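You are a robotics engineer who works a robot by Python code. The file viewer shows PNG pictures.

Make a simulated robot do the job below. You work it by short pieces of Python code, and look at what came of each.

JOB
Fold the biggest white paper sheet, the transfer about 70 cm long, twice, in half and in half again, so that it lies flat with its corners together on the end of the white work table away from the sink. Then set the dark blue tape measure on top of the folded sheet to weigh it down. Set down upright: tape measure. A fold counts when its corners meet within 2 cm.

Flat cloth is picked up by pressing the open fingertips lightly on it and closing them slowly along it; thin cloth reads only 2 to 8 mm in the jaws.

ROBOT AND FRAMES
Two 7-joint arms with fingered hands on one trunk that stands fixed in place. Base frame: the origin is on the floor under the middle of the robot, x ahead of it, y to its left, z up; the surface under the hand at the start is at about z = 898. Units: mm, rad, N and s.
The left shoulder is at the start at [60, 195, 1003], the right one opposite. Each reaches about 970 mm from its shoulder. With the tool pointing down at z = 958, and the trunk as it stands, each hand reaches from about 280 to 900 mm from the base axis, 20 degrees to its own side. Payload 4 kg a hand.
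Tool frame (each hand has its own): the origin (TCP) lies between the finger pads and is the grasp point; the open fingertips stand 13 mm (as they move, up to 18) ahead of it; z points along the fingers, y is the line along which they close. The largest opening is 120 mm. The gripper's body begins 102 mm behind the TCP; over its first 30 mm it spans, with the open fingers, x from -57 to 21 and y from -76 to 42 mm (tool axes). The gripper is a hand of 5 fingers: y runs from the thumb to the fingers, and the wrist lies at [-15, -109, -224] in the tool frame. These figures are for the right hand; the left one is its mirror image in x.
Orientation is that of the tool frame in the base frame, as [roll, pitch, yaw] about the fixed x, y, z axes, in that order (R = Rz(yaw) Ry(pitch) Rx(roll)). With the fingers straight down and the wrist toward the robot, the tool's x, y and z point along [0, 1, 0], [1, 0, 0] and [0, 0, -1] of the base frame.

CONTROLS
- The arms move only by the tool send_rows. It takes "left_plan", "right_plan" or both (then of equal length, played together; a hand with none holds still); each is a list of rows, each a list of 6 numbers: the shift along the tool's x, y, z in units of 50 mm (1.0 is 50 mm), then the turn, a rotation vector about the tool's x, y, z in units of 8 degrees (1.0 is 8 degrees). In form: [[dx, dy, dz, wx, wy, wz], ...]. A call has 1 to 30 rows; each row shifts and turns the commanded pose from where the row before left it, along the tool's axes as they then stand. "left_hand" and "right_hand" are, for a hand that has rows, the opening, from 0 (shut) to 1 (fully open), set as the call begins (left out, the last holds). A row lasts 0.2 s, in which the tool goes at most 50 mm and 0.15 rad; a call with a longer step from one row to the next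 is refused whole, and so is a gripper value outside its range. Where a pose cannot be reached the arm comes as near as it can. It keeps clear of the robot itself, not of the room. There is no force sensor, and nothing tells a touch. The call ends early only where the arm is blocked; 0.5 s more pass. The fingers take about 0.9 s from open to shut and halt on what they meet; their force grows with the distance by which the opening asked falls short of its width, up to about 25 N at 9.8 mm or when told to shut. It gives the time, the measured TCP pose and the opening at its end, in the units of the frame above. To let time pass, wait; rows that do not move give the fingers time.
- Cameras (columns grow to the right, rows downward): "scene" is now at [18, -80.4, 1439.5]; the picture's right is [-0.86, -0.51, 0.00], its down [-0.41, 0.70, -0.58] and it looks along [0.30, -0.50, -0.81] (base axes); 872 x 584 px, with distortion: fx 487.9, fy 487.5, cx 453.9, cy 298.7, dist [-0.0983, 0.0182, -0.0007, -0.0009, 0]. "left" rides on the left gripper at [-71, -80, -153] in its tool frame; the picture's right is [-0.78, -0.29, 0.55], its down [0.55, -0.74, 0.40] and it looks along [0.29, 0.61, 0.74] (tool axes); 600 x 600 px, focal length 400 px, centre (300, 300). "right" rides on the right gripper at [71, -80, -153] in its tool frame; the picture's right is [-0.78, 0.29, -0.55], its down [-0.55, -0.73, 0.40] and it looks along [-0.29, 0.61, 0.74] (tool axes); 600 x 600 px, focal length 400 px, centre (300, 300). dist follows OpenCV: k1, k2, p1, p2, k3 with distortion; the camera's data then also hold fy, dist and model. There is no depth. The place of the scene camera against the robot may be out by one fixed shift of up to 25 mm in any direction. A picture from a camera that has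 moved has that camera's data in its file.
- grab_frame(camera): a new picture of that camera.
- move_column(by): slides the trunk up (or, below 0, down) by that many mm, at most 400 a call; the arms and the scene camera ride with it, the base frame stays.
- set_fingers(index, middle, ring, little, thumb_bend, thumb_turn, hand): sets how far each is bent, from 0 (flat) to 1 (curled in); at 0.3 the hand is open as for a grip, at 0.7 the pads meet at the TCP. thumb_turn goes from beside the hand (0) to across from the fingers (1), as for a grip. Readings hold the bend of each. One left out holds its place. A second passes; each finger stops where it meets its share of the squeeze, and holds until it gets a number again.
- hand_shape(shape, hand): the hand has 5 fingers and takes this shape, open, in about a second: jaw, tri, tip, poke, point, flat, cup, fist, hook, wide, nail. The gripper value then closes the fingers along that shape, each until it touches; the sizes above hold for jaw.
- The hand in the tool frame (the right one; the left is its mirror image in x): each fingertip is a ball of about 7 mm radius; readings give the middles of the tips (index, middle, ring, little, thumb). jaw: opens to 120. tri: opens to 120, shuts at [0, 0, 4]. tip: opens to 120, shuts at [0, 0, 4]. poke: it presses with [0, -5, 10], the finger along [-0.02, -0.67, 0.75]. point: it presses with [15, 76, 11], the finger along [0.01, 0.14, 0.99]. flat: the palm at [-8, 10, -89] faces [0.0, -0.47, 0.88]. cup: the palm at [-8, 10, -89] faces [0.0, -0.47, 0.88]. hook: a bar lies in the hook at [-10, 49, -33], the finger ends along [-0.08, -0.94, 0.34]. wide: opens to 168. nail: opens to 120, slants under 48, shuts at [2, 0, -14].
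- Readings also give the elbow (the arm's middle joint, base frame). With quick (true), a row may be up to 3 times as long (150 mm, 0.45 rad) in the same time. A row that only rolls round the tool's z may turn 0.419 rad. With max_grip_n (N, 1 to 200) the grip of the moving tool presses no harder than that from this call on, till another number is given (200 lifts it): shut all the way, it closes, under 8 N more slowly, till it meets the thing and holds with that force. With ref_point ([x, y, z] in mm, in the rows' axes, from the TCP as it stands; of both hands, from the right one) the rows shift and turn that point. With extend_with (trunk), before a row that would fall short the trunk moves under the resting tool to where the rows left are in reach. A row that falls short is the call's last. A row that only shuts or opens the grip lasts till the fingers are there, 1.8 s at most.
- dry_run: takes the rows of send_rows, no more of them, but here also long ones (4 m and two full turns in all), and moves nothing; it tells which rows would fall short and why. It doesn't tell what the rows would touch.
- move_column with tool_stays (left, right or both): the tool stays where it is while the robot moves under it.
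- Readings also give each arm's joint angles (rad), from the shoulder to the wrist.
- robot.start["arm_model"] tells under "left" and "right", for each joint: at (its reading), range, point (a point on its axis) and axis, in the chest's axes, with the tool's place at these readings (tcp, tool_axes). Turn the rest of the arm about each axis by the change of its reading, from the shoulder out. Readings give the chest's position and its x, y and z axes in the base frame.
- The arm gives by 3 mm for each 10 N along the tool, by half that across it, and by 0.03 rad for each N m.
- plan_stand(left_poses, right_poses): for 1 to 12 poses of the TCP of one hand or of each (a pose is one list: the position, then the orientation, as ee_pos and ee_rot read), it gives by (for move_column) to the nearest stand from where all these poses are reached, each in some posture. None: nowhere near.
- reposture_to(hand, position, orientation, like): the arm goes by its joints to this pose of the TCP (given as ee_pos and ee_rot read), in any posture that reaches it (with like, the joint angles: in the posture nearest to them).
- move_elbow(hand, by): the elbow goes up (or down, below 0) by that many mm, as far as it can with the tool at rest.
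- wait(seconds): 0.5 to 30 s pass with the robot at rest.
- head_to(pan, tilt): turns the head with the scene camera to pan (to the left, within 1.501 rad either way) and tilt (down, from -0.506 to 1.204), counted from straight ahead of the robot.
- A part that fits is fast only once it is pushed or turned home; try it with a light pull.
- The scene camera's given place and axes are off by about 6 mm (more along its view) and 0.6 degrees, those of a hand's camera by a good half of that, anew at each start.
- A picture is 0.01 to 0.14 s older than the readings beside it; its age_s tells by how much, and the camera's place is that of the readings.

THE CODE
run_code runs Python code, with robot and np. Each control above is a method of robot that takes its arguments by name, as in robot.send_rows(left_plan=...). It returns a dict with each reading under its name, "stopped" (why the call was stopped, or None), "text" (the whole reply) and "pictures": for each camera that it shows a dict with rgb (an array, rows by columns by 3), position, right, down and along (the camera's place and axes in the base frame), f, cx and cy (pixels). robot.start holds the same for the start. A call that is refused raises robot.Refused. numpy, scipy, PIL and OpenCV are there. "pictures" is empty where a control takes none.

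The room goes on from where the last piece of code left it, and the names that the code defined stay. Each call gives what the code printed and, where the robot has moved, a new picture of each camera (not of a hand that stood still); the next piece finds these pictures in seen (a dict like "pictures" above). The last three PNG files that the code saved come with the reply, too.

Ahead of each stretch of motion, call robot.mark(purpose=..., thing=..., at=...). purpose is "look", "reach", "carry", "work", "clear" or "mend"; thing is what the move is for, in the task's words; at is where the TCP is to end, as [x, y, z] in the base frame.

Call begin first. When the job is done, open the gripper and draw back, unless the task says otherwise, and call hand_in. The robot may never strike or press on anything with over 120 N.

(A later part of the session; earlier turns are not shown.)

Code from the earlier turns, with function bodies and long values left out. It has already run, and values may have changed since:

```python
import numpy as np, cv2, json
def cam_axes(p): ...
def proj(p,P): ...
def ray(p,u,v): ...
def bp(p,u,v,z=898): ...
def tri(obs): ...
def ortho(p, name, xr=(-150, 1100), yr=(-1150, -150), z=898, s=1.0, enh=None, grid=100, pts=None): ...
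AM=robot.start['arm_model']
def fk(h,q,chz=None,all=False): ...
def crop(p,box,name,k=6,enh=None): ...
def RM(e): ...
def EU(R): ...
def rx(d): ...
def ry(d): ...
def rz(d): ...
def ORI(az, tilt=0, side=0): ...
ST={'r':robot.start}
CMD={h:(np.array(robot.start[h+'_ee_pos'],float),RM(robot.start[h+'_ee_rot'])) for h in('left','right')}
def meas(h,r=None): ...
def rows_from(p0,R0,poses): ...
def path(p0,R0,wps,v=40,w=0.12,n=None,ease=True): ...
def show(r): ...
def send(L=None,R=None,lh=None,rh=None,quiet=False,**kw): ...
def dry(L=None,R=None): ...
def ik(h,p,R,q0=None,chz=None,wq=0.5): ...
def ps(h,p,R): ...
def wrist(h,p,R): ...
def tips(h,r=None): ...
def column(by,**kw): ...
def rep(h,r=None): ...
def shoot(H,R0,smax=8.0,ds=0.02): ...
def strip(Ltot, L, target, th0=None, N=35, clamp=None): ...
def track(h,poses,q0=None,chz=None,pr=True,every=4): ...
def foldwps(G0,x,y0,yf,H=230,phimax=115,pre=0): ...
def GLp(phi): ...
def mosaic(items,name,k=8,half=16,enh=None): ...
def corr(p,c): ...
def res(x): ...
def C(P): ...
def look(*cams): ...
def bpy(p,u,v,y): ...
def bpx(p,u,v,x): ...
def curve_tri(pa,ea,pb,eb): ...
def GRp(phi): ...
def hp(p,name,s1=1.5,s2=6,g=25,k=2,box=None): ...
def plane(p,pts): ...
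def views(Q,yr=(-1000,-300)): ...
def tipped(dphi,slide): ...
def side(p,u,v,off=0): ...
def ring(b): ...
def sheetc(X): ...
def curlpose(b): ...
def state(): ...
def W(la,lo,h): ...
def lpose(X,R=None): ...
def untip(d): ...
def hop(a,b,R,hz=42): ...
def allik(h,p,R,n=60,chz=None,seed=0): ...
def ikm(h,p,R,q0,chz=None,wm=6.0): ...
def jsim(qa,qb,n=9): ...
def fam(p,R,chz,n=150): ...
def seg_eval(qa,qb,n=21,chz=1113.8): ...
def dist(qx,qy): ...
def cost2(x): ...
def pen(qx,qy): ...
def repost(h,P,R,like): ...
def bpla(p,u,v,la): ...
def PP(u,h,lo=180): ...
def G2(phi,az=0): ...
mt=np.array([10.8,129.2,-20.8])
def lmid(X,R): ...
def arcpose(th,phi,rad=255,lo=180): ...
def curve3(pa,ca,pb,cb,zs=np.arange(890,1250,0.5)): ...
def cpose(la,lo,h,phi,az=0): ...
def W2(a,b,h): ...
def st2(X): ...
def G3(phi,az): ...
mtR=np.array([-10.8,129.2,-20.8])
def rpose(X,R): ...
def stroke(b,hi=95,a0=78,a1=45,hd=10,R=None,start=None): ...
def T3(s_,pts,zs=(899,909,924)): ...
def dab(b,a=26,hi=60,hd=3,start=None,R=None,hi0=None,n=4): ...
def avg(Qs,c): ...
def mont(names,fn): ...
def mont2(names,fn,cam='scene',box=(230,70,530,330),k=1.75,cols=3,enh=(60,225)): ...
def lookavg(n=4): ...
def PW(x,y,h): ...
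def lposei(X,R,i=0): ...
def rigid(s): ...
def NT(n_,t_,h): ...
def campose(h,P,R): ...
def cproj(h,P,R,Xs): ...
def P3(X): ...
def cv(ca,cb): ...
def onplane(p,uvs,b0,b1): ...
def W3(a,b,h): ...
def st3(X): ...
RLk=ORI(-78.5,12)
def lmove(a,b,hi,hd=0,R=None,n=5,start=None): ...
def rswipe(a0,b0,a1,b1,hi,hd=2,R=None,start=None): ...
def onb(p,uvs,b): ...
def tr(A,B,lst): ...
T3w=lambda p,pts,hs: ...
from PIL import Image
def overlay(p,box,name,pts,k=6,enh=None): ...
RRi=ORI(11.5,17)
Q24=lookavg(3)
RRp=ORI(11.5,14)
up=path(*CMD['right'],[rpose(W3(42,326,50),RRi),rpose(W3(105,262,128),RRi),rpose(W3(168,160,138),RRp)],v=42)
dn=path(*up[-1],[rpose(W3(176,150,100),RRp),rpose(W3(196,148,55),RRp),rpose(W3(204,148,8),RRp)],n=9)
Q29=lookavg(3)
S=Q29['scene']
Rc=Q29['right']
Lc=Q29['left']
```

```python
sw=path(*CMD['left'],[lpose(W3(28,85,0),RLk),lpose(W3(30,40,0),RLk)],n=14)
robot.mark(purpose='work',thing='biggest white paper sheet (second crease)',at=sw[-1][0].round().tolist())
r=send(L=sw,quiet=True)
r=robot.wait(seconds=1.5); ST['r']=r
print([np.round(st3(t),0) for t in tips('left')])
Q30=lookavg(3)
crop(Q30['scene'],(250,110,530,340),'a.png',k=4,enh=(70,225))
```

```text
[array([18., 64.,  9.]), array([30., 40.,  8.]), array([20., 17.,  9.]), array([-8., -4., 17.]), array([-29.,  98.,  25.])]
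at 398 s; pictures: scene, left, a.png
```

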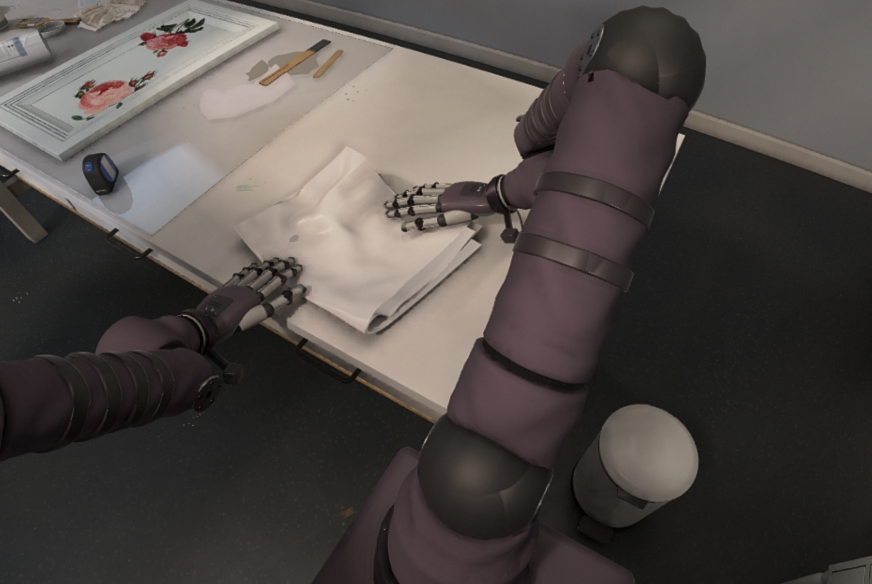

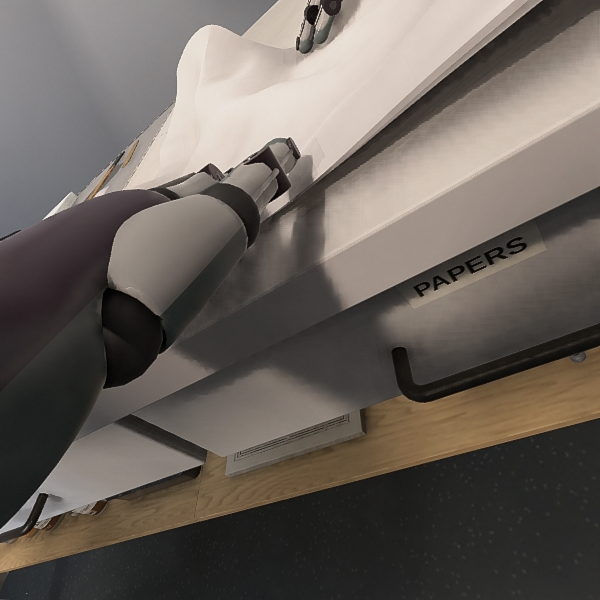

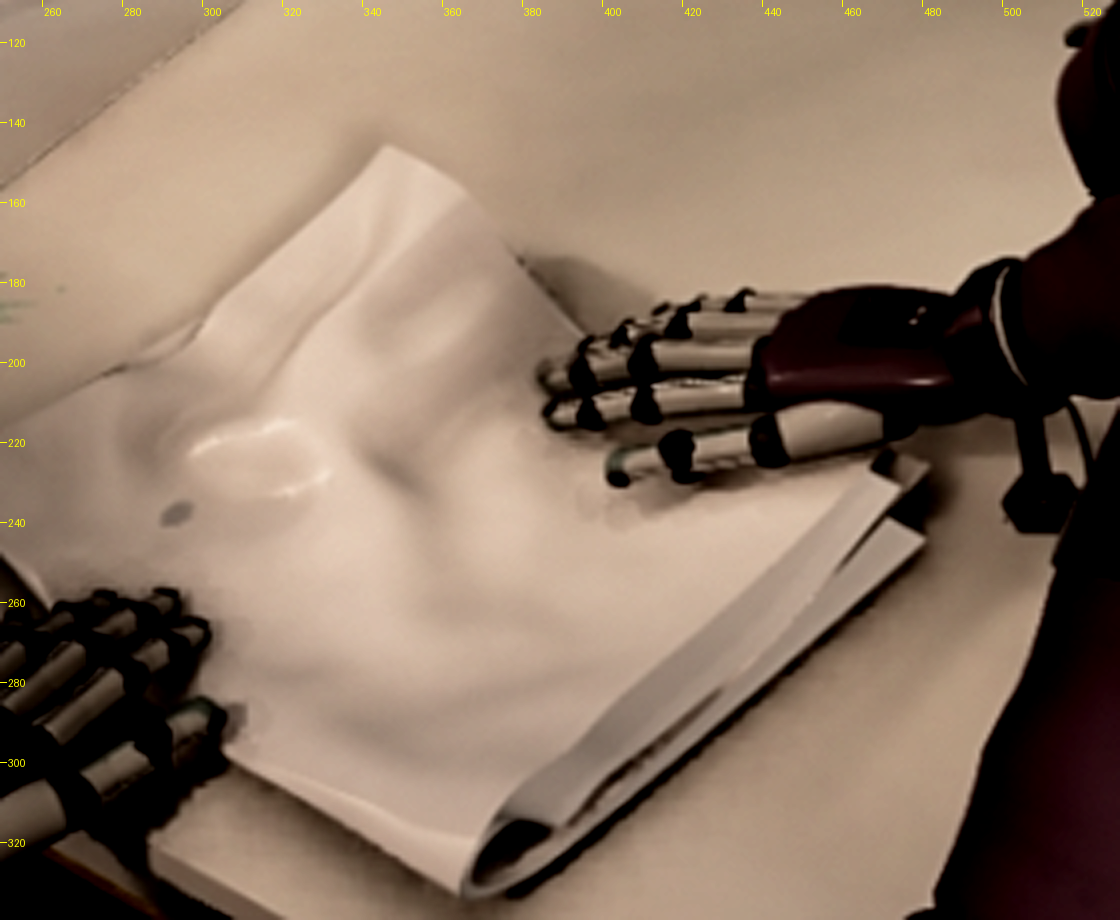

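```python
S=Q30['scene'];Rc=Q30['right'];Lc=Q30['left']
crop(S,(220,130,500,345),'a.png',k=4,enh=(60,225))
crop(S,(350,210,495,345),'b.png',k=8,enh=(20,225))
Image.fromarray(np.asarray(Rc['rgb']).astype(np.uint8)).resize((1200,1200)).save('c.png')
for nm,uv in [('K',(236,226)),('F',(366,333)),('B1c',(480,244)),('T1c',(481,226)),('T2c',(474,231)),('B2c',(467,227)),('nearopen',(346,145))]:
    print(nm,[(bp(S,*uv,899+h)[:2].round()).tolist() for h in (3,15,30,60)])
```

```text
K [[677.0, -412.0], [665.0, -406.0], [650.0, -398.0], [619.0, -382.0]]
F [[334.0, -347.0], [328.0, -342.0], [321.0, -336.0], [306.0, -323.0]]
B1c [[269.0, -597.0], [265.0, -587.0], [259.0, -575.0], [247.0, -550.0]]
T1c [[288.0, -636.0], [283.0, -626.0], [277.0, -613.0], [265.0, -586.0]]
T2c [[293.0, -619.0], [288.0, -609.0], [282.0, -596.0], [269.0, -570.0]]
B2c [[309.0, -621.0], [304.0, -611.0], [297.0, -598.0], [283.0, -572.0]]
nearopen [[646.0, -703.0], [635.0, -691.0], [620.0, -676.0], [591.0, -646.0]]
at 398 s; pictures: a.png, b.png, c.png
```

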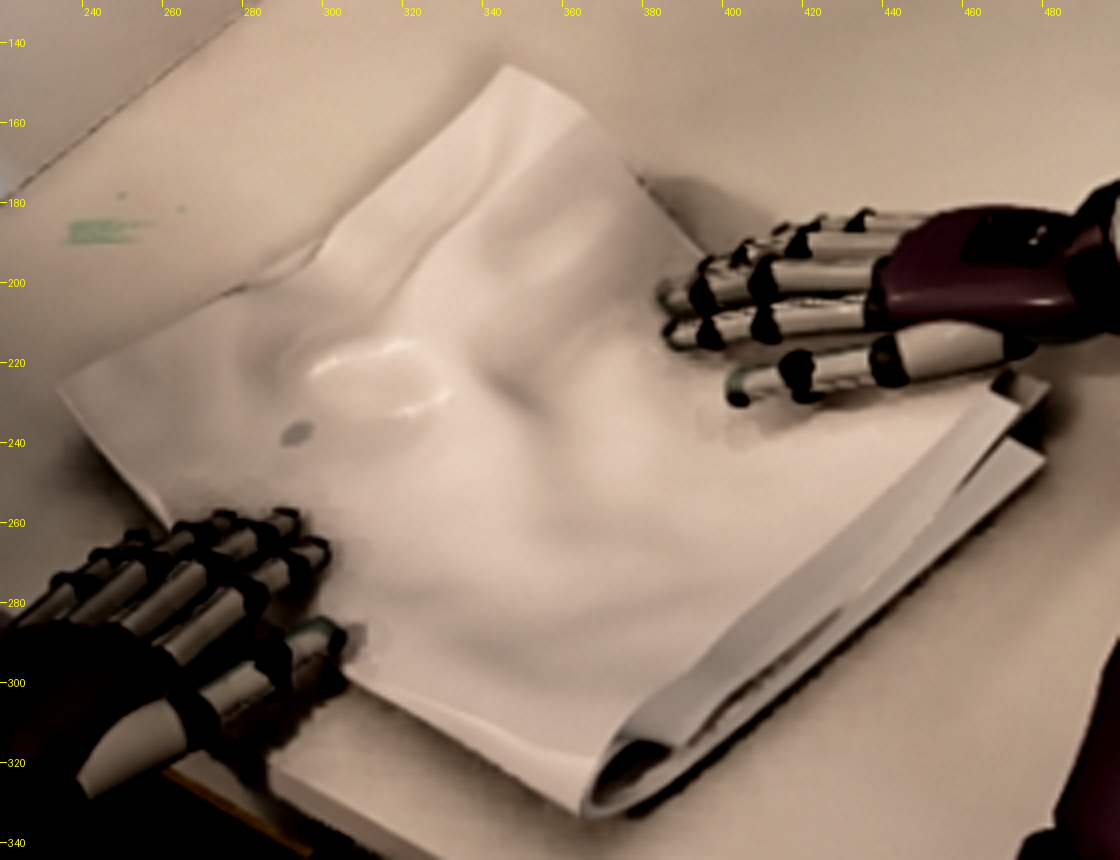

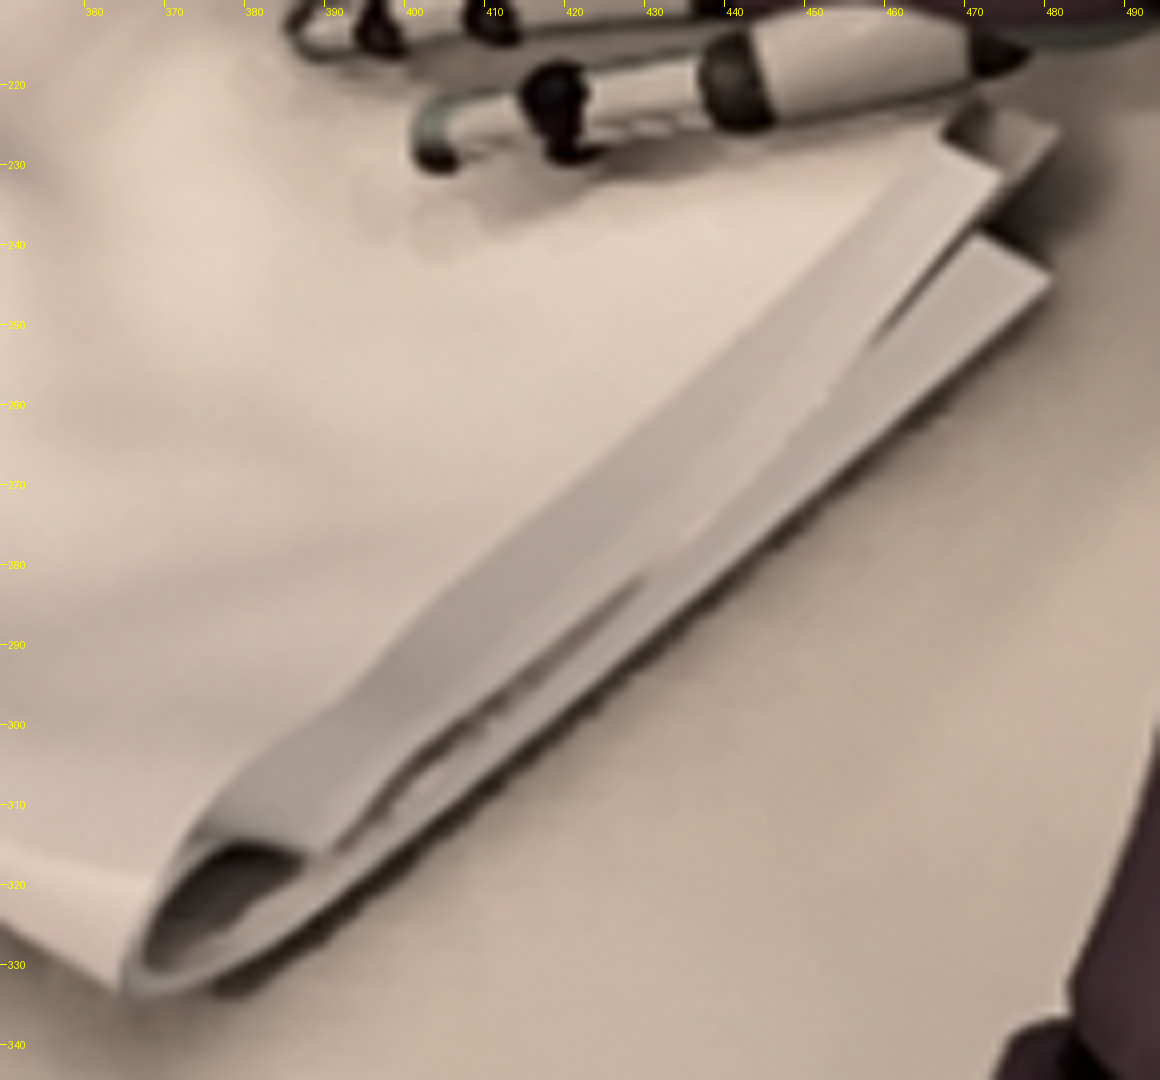

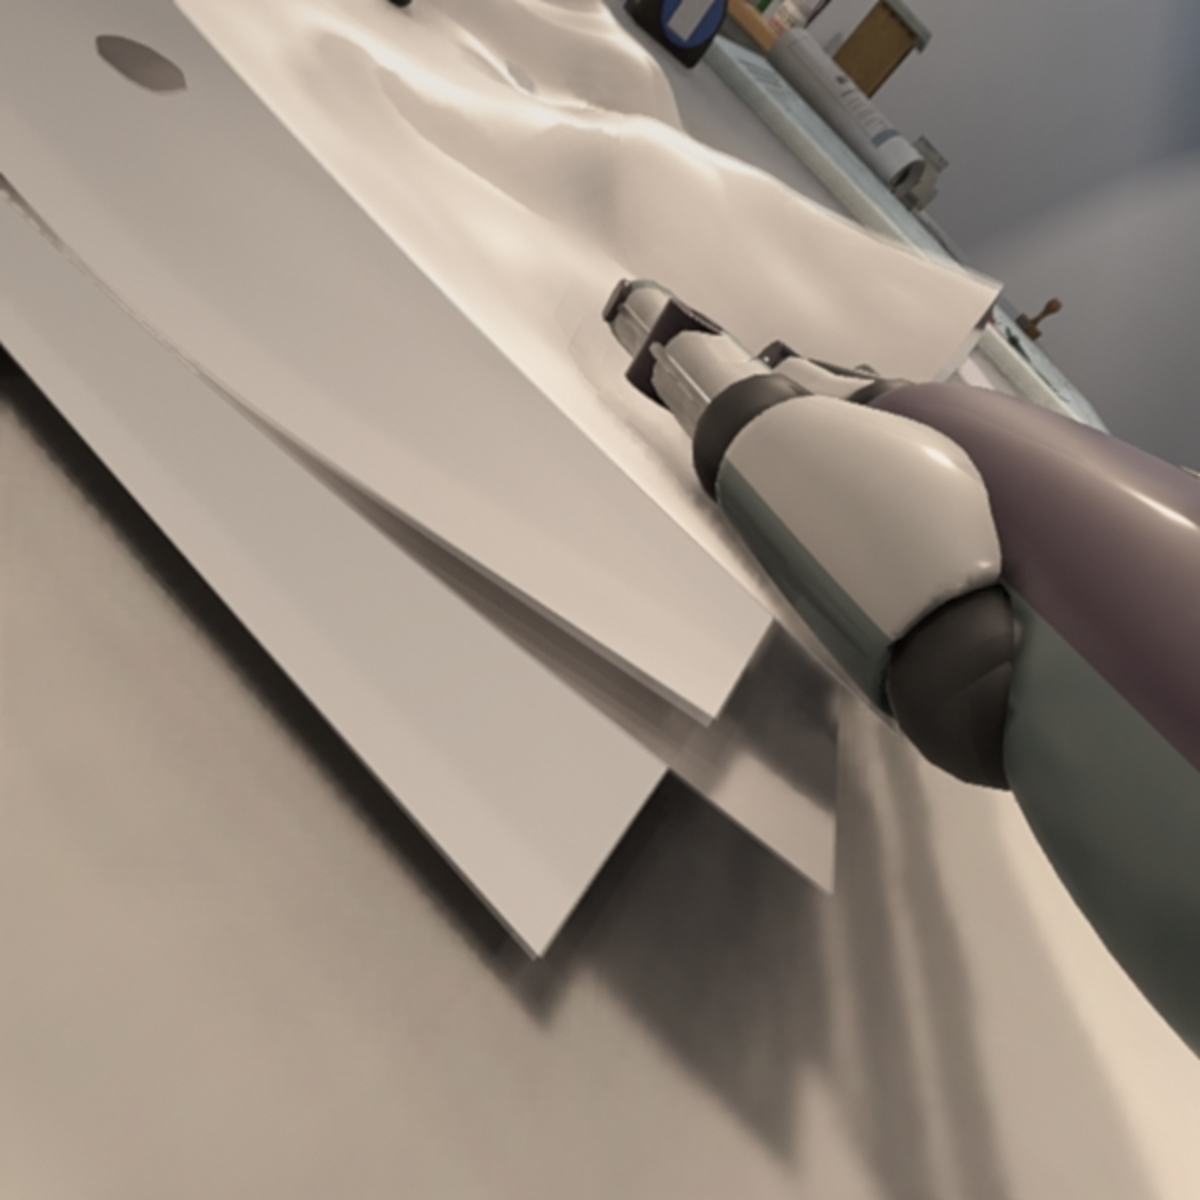

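```python
FR={'o':np.array([664.,-402.]),'az':-101}
print([np.round(st3(t),0) for t in tips('right')]); print([np.round(st3(t),0) for t in tips('left')])
p0,R0=CMD['right']; t0=p0+R0@mtR
RRv=ORI(-4,20)
pr=path(p0,R0,[rpose(t0+[-4,0,60],R0),rpose(W3(250,330,135),RRv),rpose(W3(262,372,135),RRv)],v=40)
p0,R0=CMD['left']; t0=p0+R0@mt+[0,0,3.5]
RLk=ORI(-88,14)
pl=path(p0,R0,[lpose(t0+[0,2,45],R0),lpose(W3(25,95,90),RLk),lpose(W3(30,55,92),RLk)],v=32)
print(len(pr),len(pl),dry(L=pl+[pl[-1]]*(len(pr)-len(pl)),R=pr+[pr[-1]]*(len(pl)-len(pr))))
robot.mark(purpose='clear',thing='biggest white paper sheet',at=pr[-1][0].round().tolist())
r=send(L=pl,R=pr,quiet=True)
Q31=lookavg(3)
crop(Q31['scene'],(220,120,520,350),'a.png',k=4,enh=(60,225))
```

```text
[array([210., 185.,  14.]), array([226., 166.,  10.]), array([249., 166.,  12.]), array([283., 183.,  21.]), array([195., 241.,  29.])]
[array([ 19., 160.,   9.]), array([ 21., 133.,   8.]), array([  3., 116.,   9.]), array([-30., 106.,  17.]), array([-11., 209.,  25.])]
8 6 every row is in reach
left fingertips at the last pose, as now bent (base frame): [[580.0, -408.0, 993.0], [604.0, -419.0, 989.0], [626.0, -407.0, 992.0], [647.0, -380.0, 1001.0], [545.0, -363.0, 1009.0]]
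right fingertips at the last pose, as now bent (base frame): [[237.0, -565.0, 1035.0], [249.0, -589.0, 1034.0], [236.0, -610.0, 1035.0], [206.0, -632.0, 1041.0], [192.0, -528.0, 1047.0]]
at 401 s; pictures: scene, right, left, a.png
```

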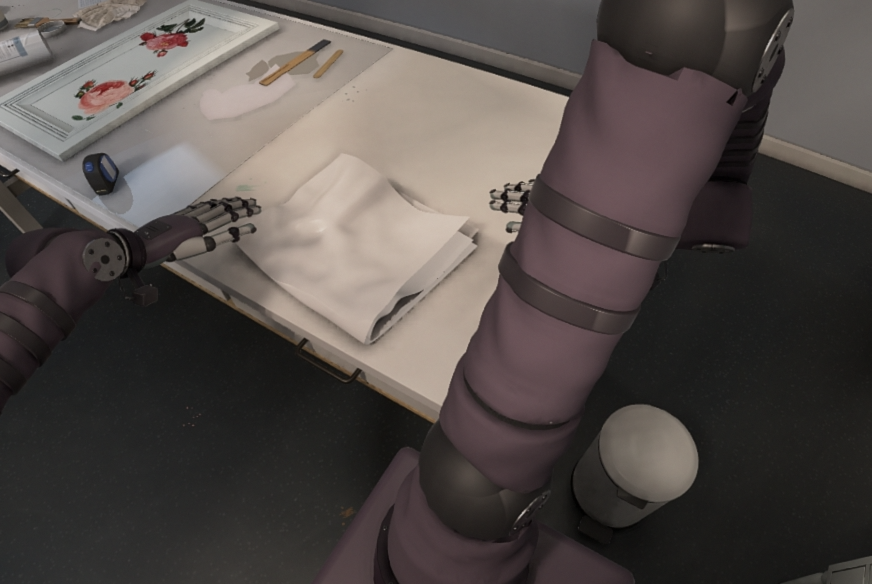

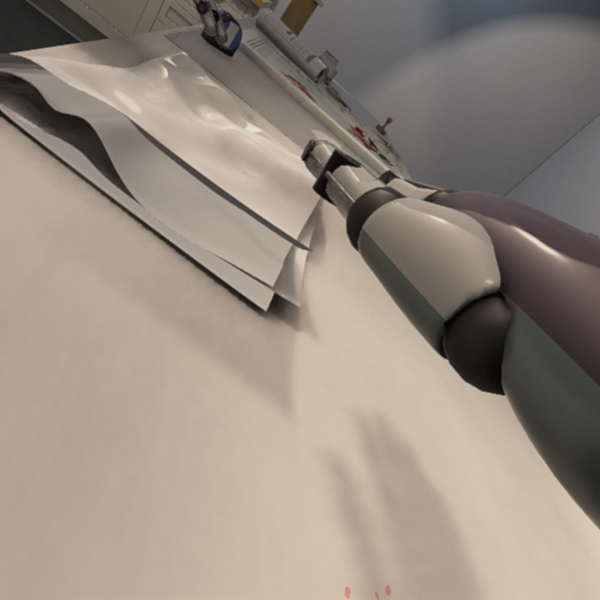

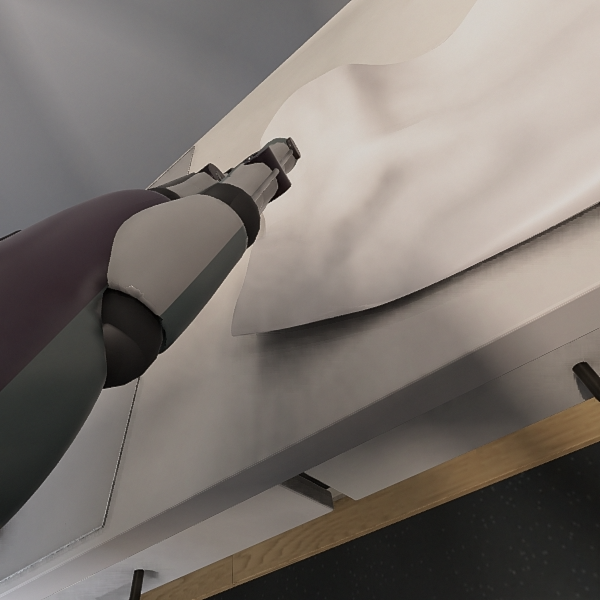

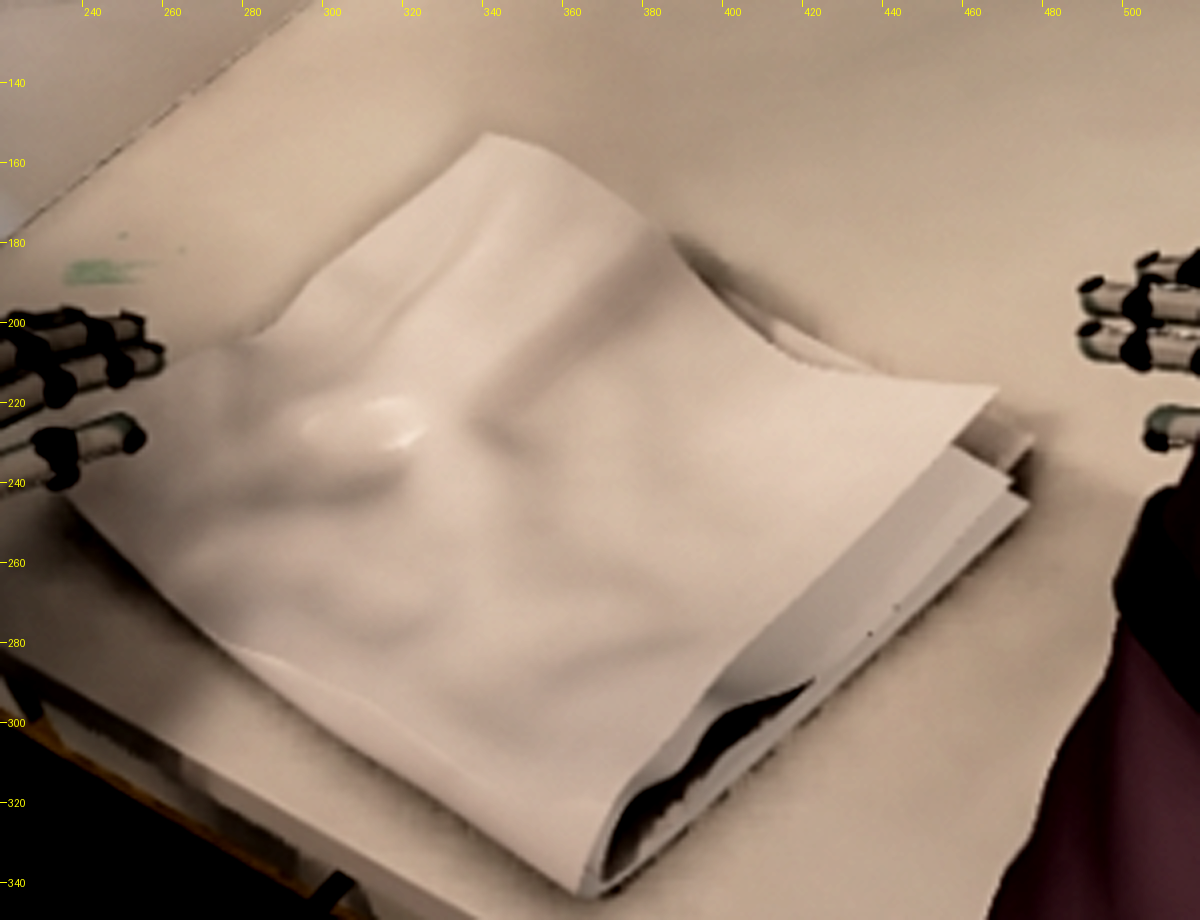

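```python
S=Q31['scene'];Rc=Q31['right'];Lc=Q31['left']
crop(Rc,(0,20,360,330),'b.png',k=4,enh=(60,235))
crop(S,(355,205,490,350),'a.png',k=8,enh=(20,225))
tr(S,Rc,[('B2c',(469,216),(312,250)),('T2c',(472,239.5),(273,288)),('T1c',(478,228),(300,306)),('B1c',(477,245.5),(266,310))])
tr(S,Lc,[('ridge',(385,178),(350,65))])
tr(Rc,Lc,[('K',(127,37),(231,334))])
```

```text
B2c [254.5 331.6  66.3] [[-0.3, 0.9], [2.1, -0.2]]
T2c [249.6 344.7  23.9] [[-0.1, 0.4], [0.8, -0.1]]
T1c [278.9 333.8  20.8] [[-0.2, 0.7], [1.6, -0.2]]
B1c [256.8 350.8   7.1] [[-0.1, 0.4], [0.8, -0.2]]
ridge [246.1 138.6  47.1] [[-0.1, -0.3], [0.7, 0.2]]
K [-58.1  62.   37.1] [[15.8, -10.7], [37.7, 23.2]]
at 401 s; pictures: b.png, a.png
```

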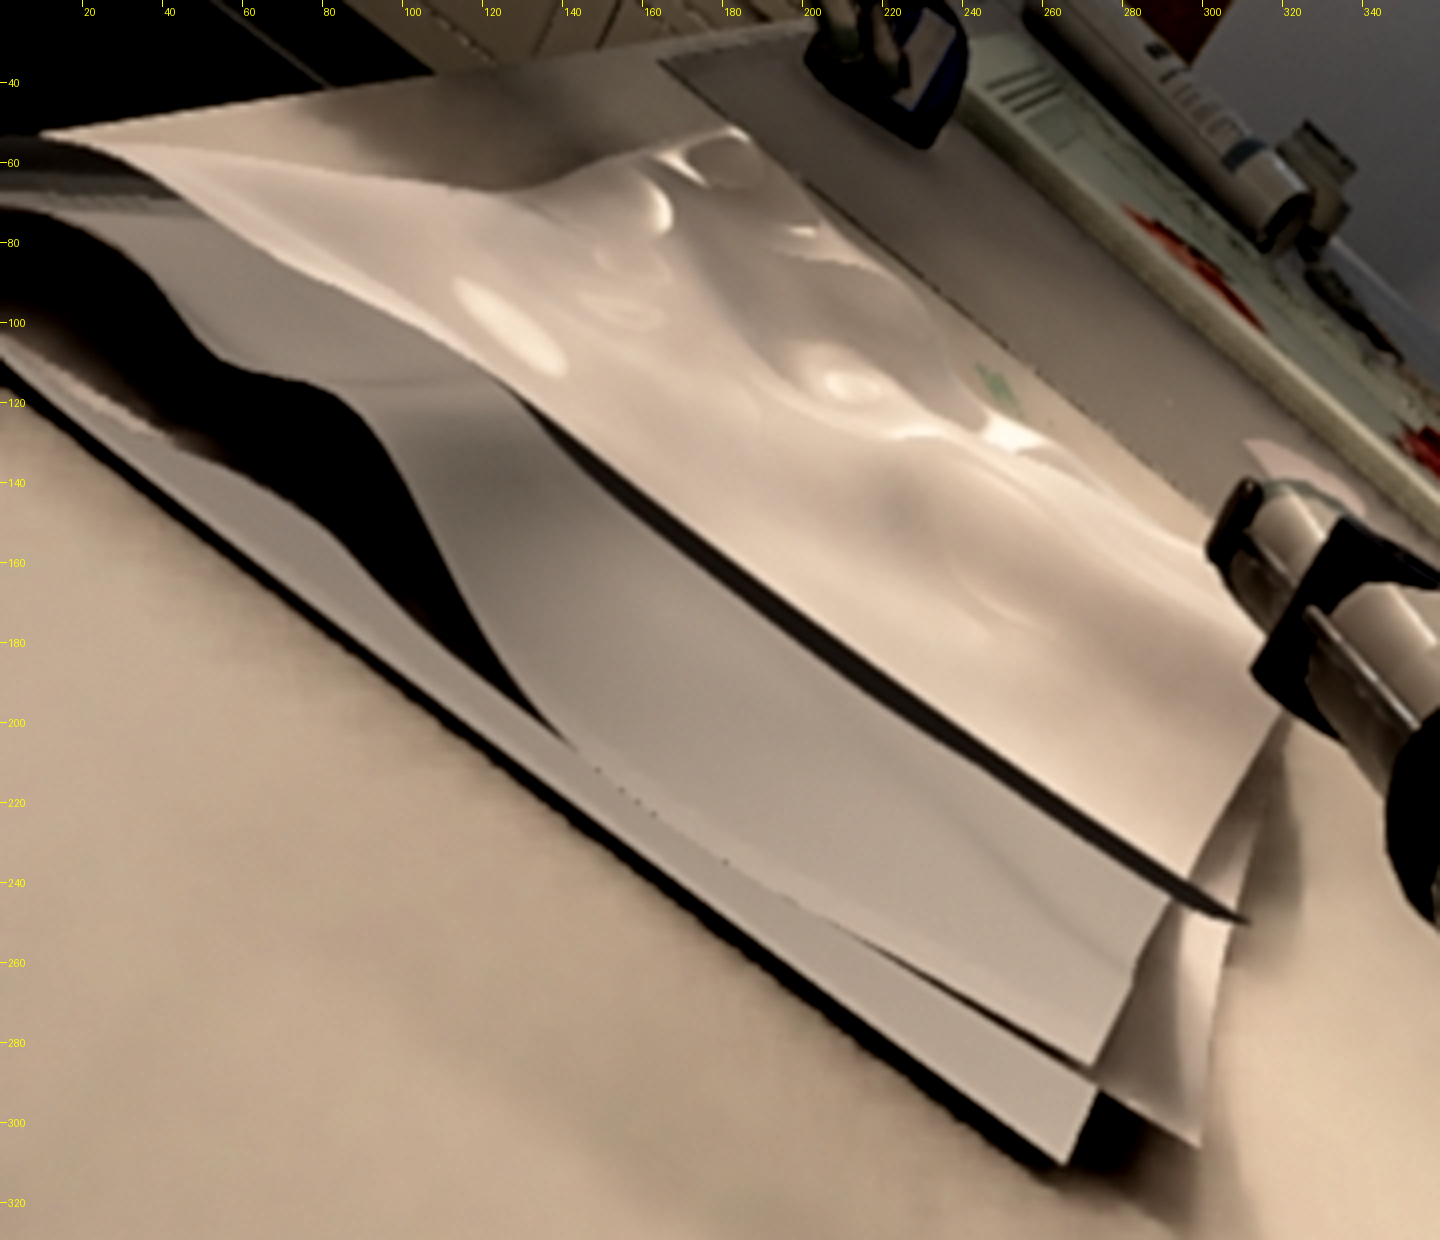

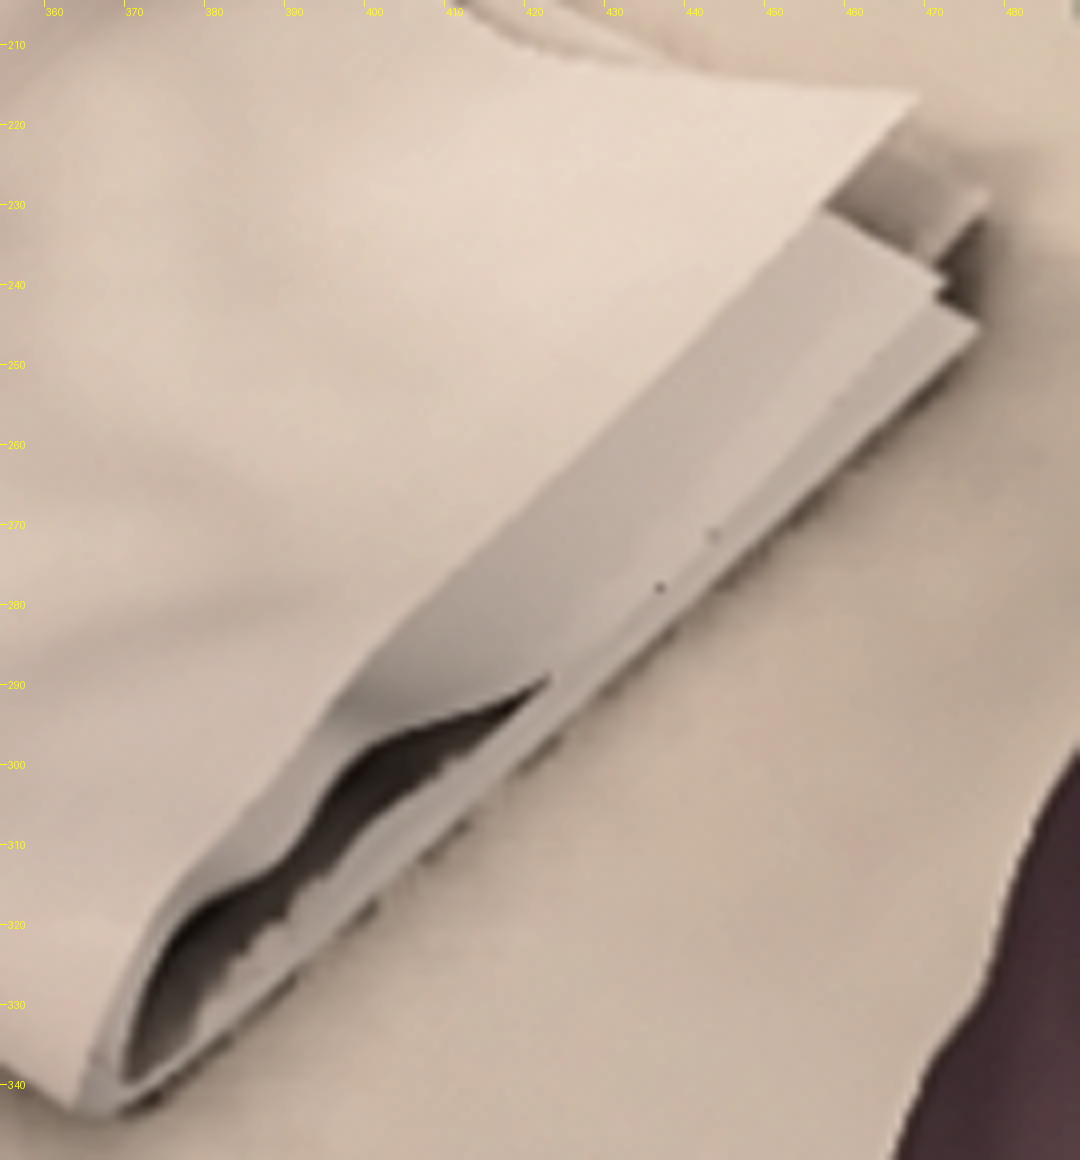

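```python
crop(Lc,(200,0,600,360),'b.png',k=3,enh=(110,235))
crop(S,(225,140,440,300),'a.png',k=6,enh=(110,225))
T3w(S,[('F',(365,343.5)),('Tfold',(370,341)),('c1',(320,313)),('c2',(280,283)),('c3',(250,258))],(3,10,25))
T3w(Lc,[('K',(231,334)),('c2',(380,305)),('c1',(500,252)),('c0',(598,205))],(3,10,25,37))
tr(Rc,Lc,[('K',(184,52),(231,334))])
```

```text
F [[-5.0, 347.0, 3.0], [-7.0, 351.0, 10.0], [-11.0, 359.0, 25.0]]
Tfold [[4.0, 349.0, 3.0], [1.0, 353.0, 10.0], [-4.0, 361.0, 25.0]]
c1 [[-14.0, 252.0, 3.0], [-16.0, 257.0, 10.0], [-20.0, 267.0, 25.0]]
c2 [[-19.0, 155.0, 3.0], [-21.0, 161.0, 10.0], [-26.0, 173.0, 25.0]]
c3 [[-21.0, 70.0, 3.0], [-23.0, 77.0, 10.0], [-27.0, 91.0, 25.0]]
K [[15.0, -15.0, 3.0], [6.0, -7.0, 10.0], [-12.0, 12.0, 25.0], [-26.0, 26.0, 37.0]]
c2 [[-22.0, 116.0, 3.0], [-29.0, 119.0, 10.0], [-44.0, 125.0, 25.0], [-55.0, 130.0, 37.0]]
c1 [[-22.0, 185.0, 3.0], [-28.0, 185.0, 10.0], [-43.0, 185.0, 25.0], [-55.0, 186.0, 37.0]]
c0 [[-19.0, 230.0, 3.0], [-26.0, 229.0, 10.0], [-41.0, 225.0, 25.0], [-53.0, 222.0, 37.0]]
K [-18.7  18.9  34. ] [[-1.8, 1.0], [-3.3, -2.5]]
at 401 s; pictures: b.png, a.png
```

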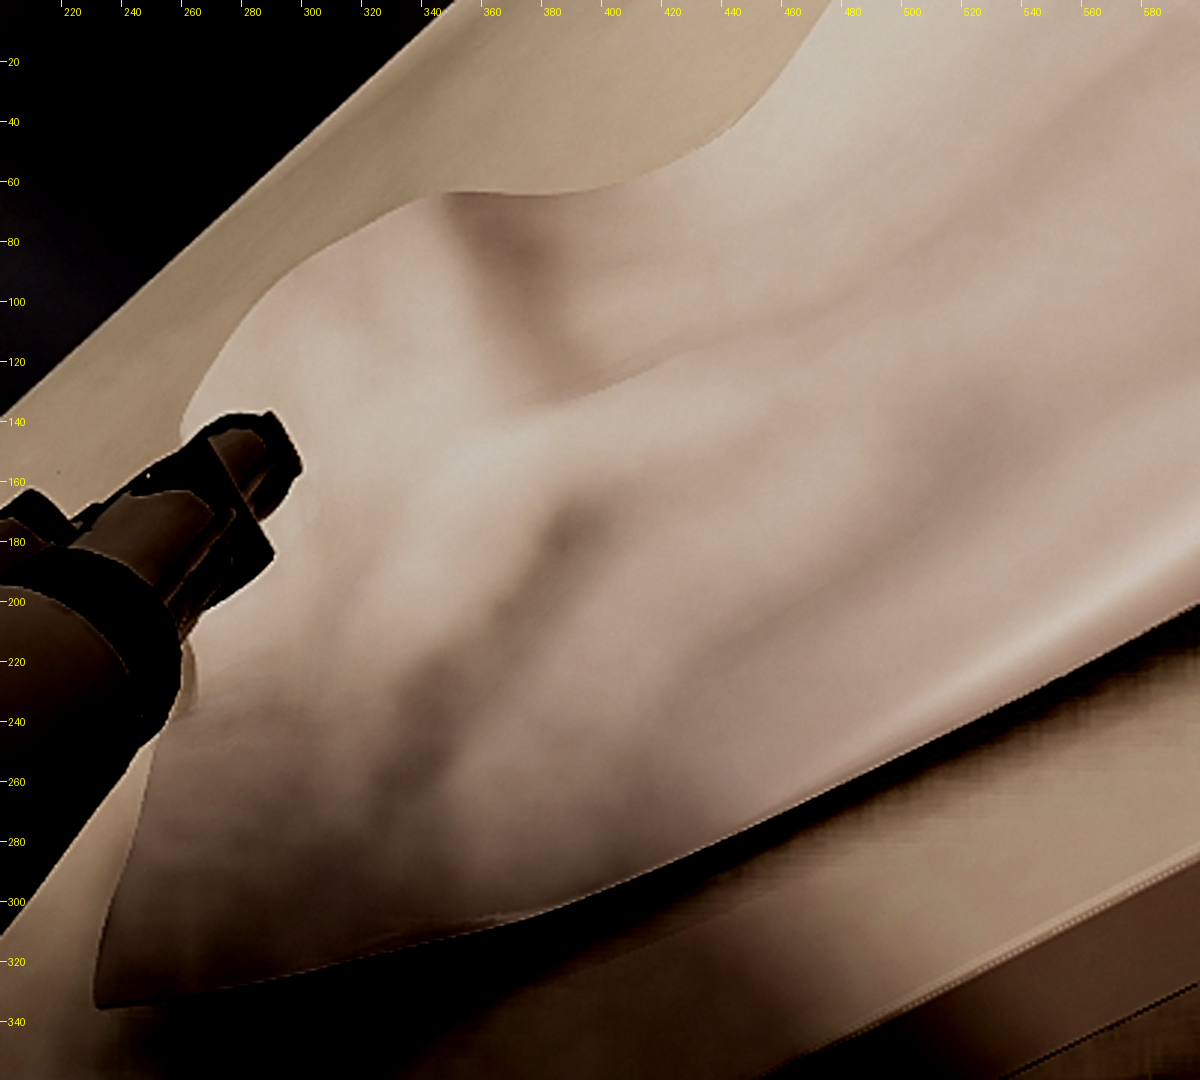

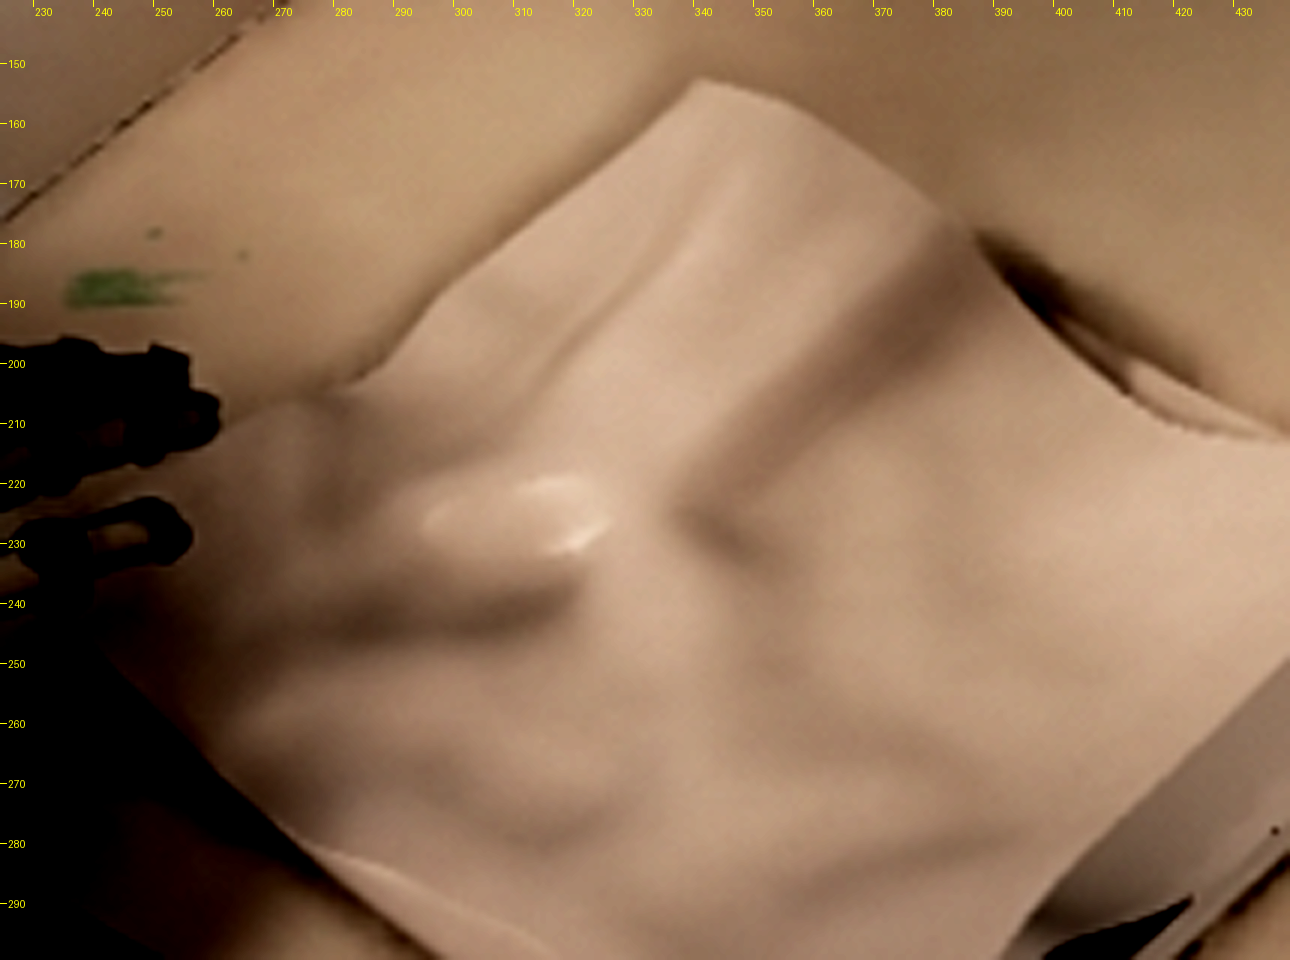

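```python
crop(S,(70,140,130,205),'a.png',k=14,enh=(0,170))
R30=Q30['right']; crop(R30,(300,0,380,50),'b.png',k=14,enh=(0,170))
R24=Q24['right']; crop(R24,(345,35,405,95),'c.png',k=14,enh=(0,170))
print(ST['r'].keys())
print(ST['r']['right_joints'] if 'right_joints' in ST['r'] else '')
```

```text
dict_keys(['stopped', 'text', 'clock', 'left_ee_pos', 'left_ee_rot', 'left_width', 'left_shape', 'left_bend', 'left_fingertips', 'left_joint angles', 'left_elbow', 'right_ee_pos', 'right_ee_rot', 'right_width', 'right_shape', 'right_bend', 'right_fingertips', 'right_joint angles', 'right_elbow', "left joints allow a turn about the tool's z of", "right joints allow a turn about the tool's z of", 'trunk travel left (down, up)', 'chest position', 'chest axes', 'head pan, tilt', 'pictures'])

at 401 s; pictures: a.png, b.png, c.png
```

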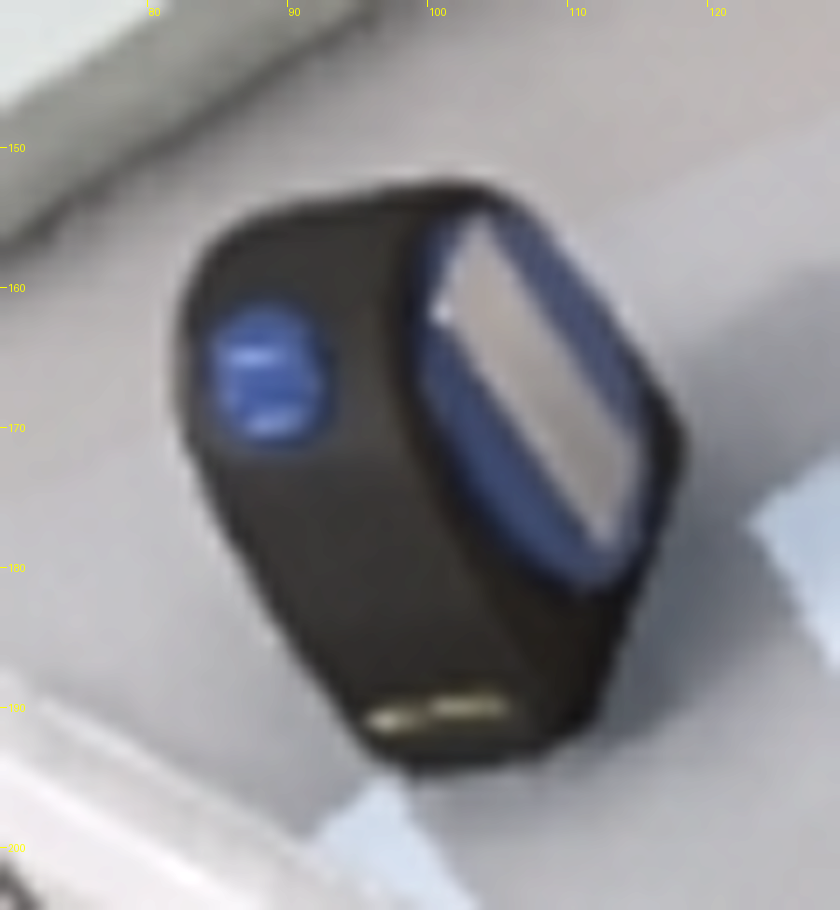

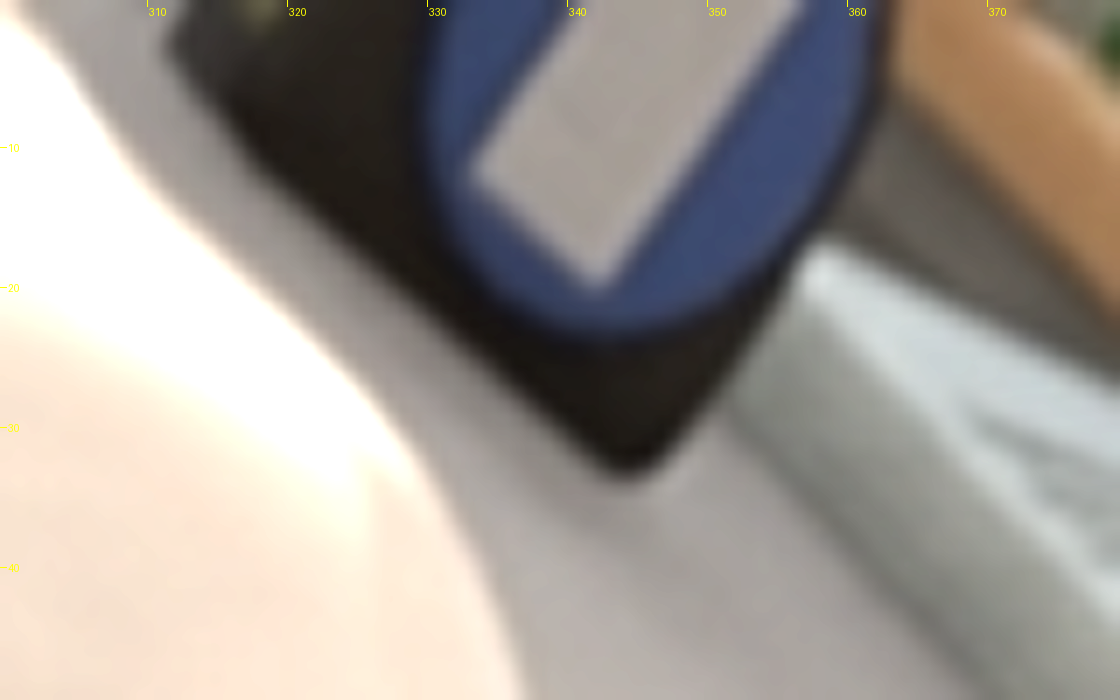

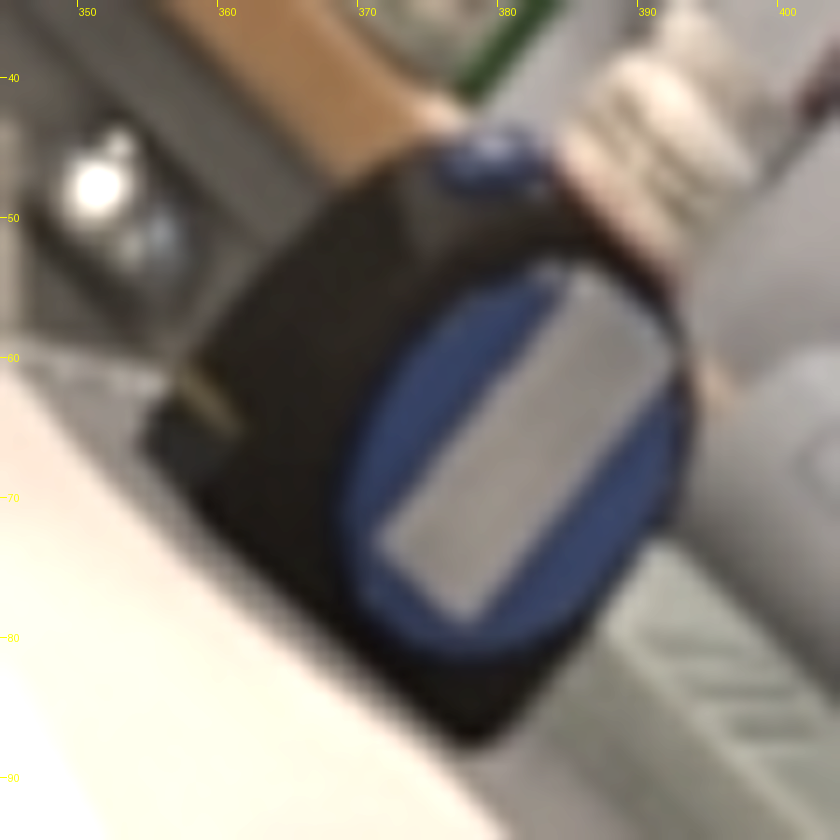

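```python
for nm,a,b in [('clipLB',(112.5,178.5),(371.5,73.5)),('clipRB',(115,172),(377.8,79)),('clipLT',(100.5,161.5),(386.5,53.5)),('clipRT',(104,155),(392.8,60)),
               ('baseRn',(118.5,172),(378.3,88)),('baseLn',(112,191),(359.5,72.5)),('baseLf',(97,194),(354.5,66)),('button',(88.5,166.5),(379.5,46)),('slotR',(105.5,189.7),(361.8,65.2)),('slotL',(96,191),(357.3,60.8)),('disc',(107.3,167.8),(381,67.3))]:
    X=tri([(S,*a),(R24,*b)]); print(nm,X[0].round(1),np.round(X[1],1).tolist())
for nm,a in [('baseRn',(118.5,172)),('baseLn',(112,191)),('baseLf',(97,194))]:
    print(nm,bp(S,*a,900).round(1))
print(AM['right']['range']); print(ST['r']['right_joint angles'],ST['r']['left_joint angles'],ST['r']['chest position'])
Image.fromarray(np.asarray(S['rgb']).astype(np.uint8)).crop((0,0,300,300)).resize((1200,1200),Image.BICUBIC).save('a.png')
```

```text
clipLB [ 991.6 -374.1  916.3] [[0.1, -0.4], [-0.4, -0.1]]
clipRB [1005.  -390.2  916.4] [[0.1, -0.5], [-0.5, -0.1]]
clipLT [ 989.7 -372.8  961.6] [[0.1, -0.5], [-0.5, -0.1]]
clipRT [1002.4 -389.7  961.1] [[0.2, -0.6], [-0.6, -0.1]]
baseRn [1019.2 -401.5  903.2] [[0.3, -0.9], [-0.9, -0.1]]
baseLn [ 979.  -354.9  902.8] [[0.0, -0.2], [-0.2, -0.1]]
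baseLf [1002.1 -334.5  902.4] [[0.1, -0.6], [-0.6, -0.1]]
button [ 998.7 -351.1  961.8] [[0.1, -0.5], [-0.5, -0.1]]
slotR [ 979.9 -347.7  914.3] [[0.3, -1.1], [-1.1, -0.1]]
slotL [ 994.1 -334.   913.9] [[0.1, -0.5], [-0.5, -0.1]]
disc [1000.2 -380.4  936.4] [[0.2, -0.5], [-0.5, -0.1]]
baseRn [1022.3 -401.   900. ]
baseLn [ 982.8 -355.8  900. ]
baseLf [1004.4 -334.1  900. ]
[[-2.25147, 2.25147], [-1.46608, 2.05949], [-2.56563, 2.56563], [0.03491, 2.56563], [-2.86234, 2.86234], [-2.00713, 2.00713], [-3.00197, 3.00197]]
[1.908, 0.061, 0.12, 2.014, 1.129, 1.276, -2.4] [-0.009, 1.396, 1.108, 1.374, -1.091, 0.642, -0.382] [1.9, -1.7, 1114.0]
at 401 s; pictures: a.png
```

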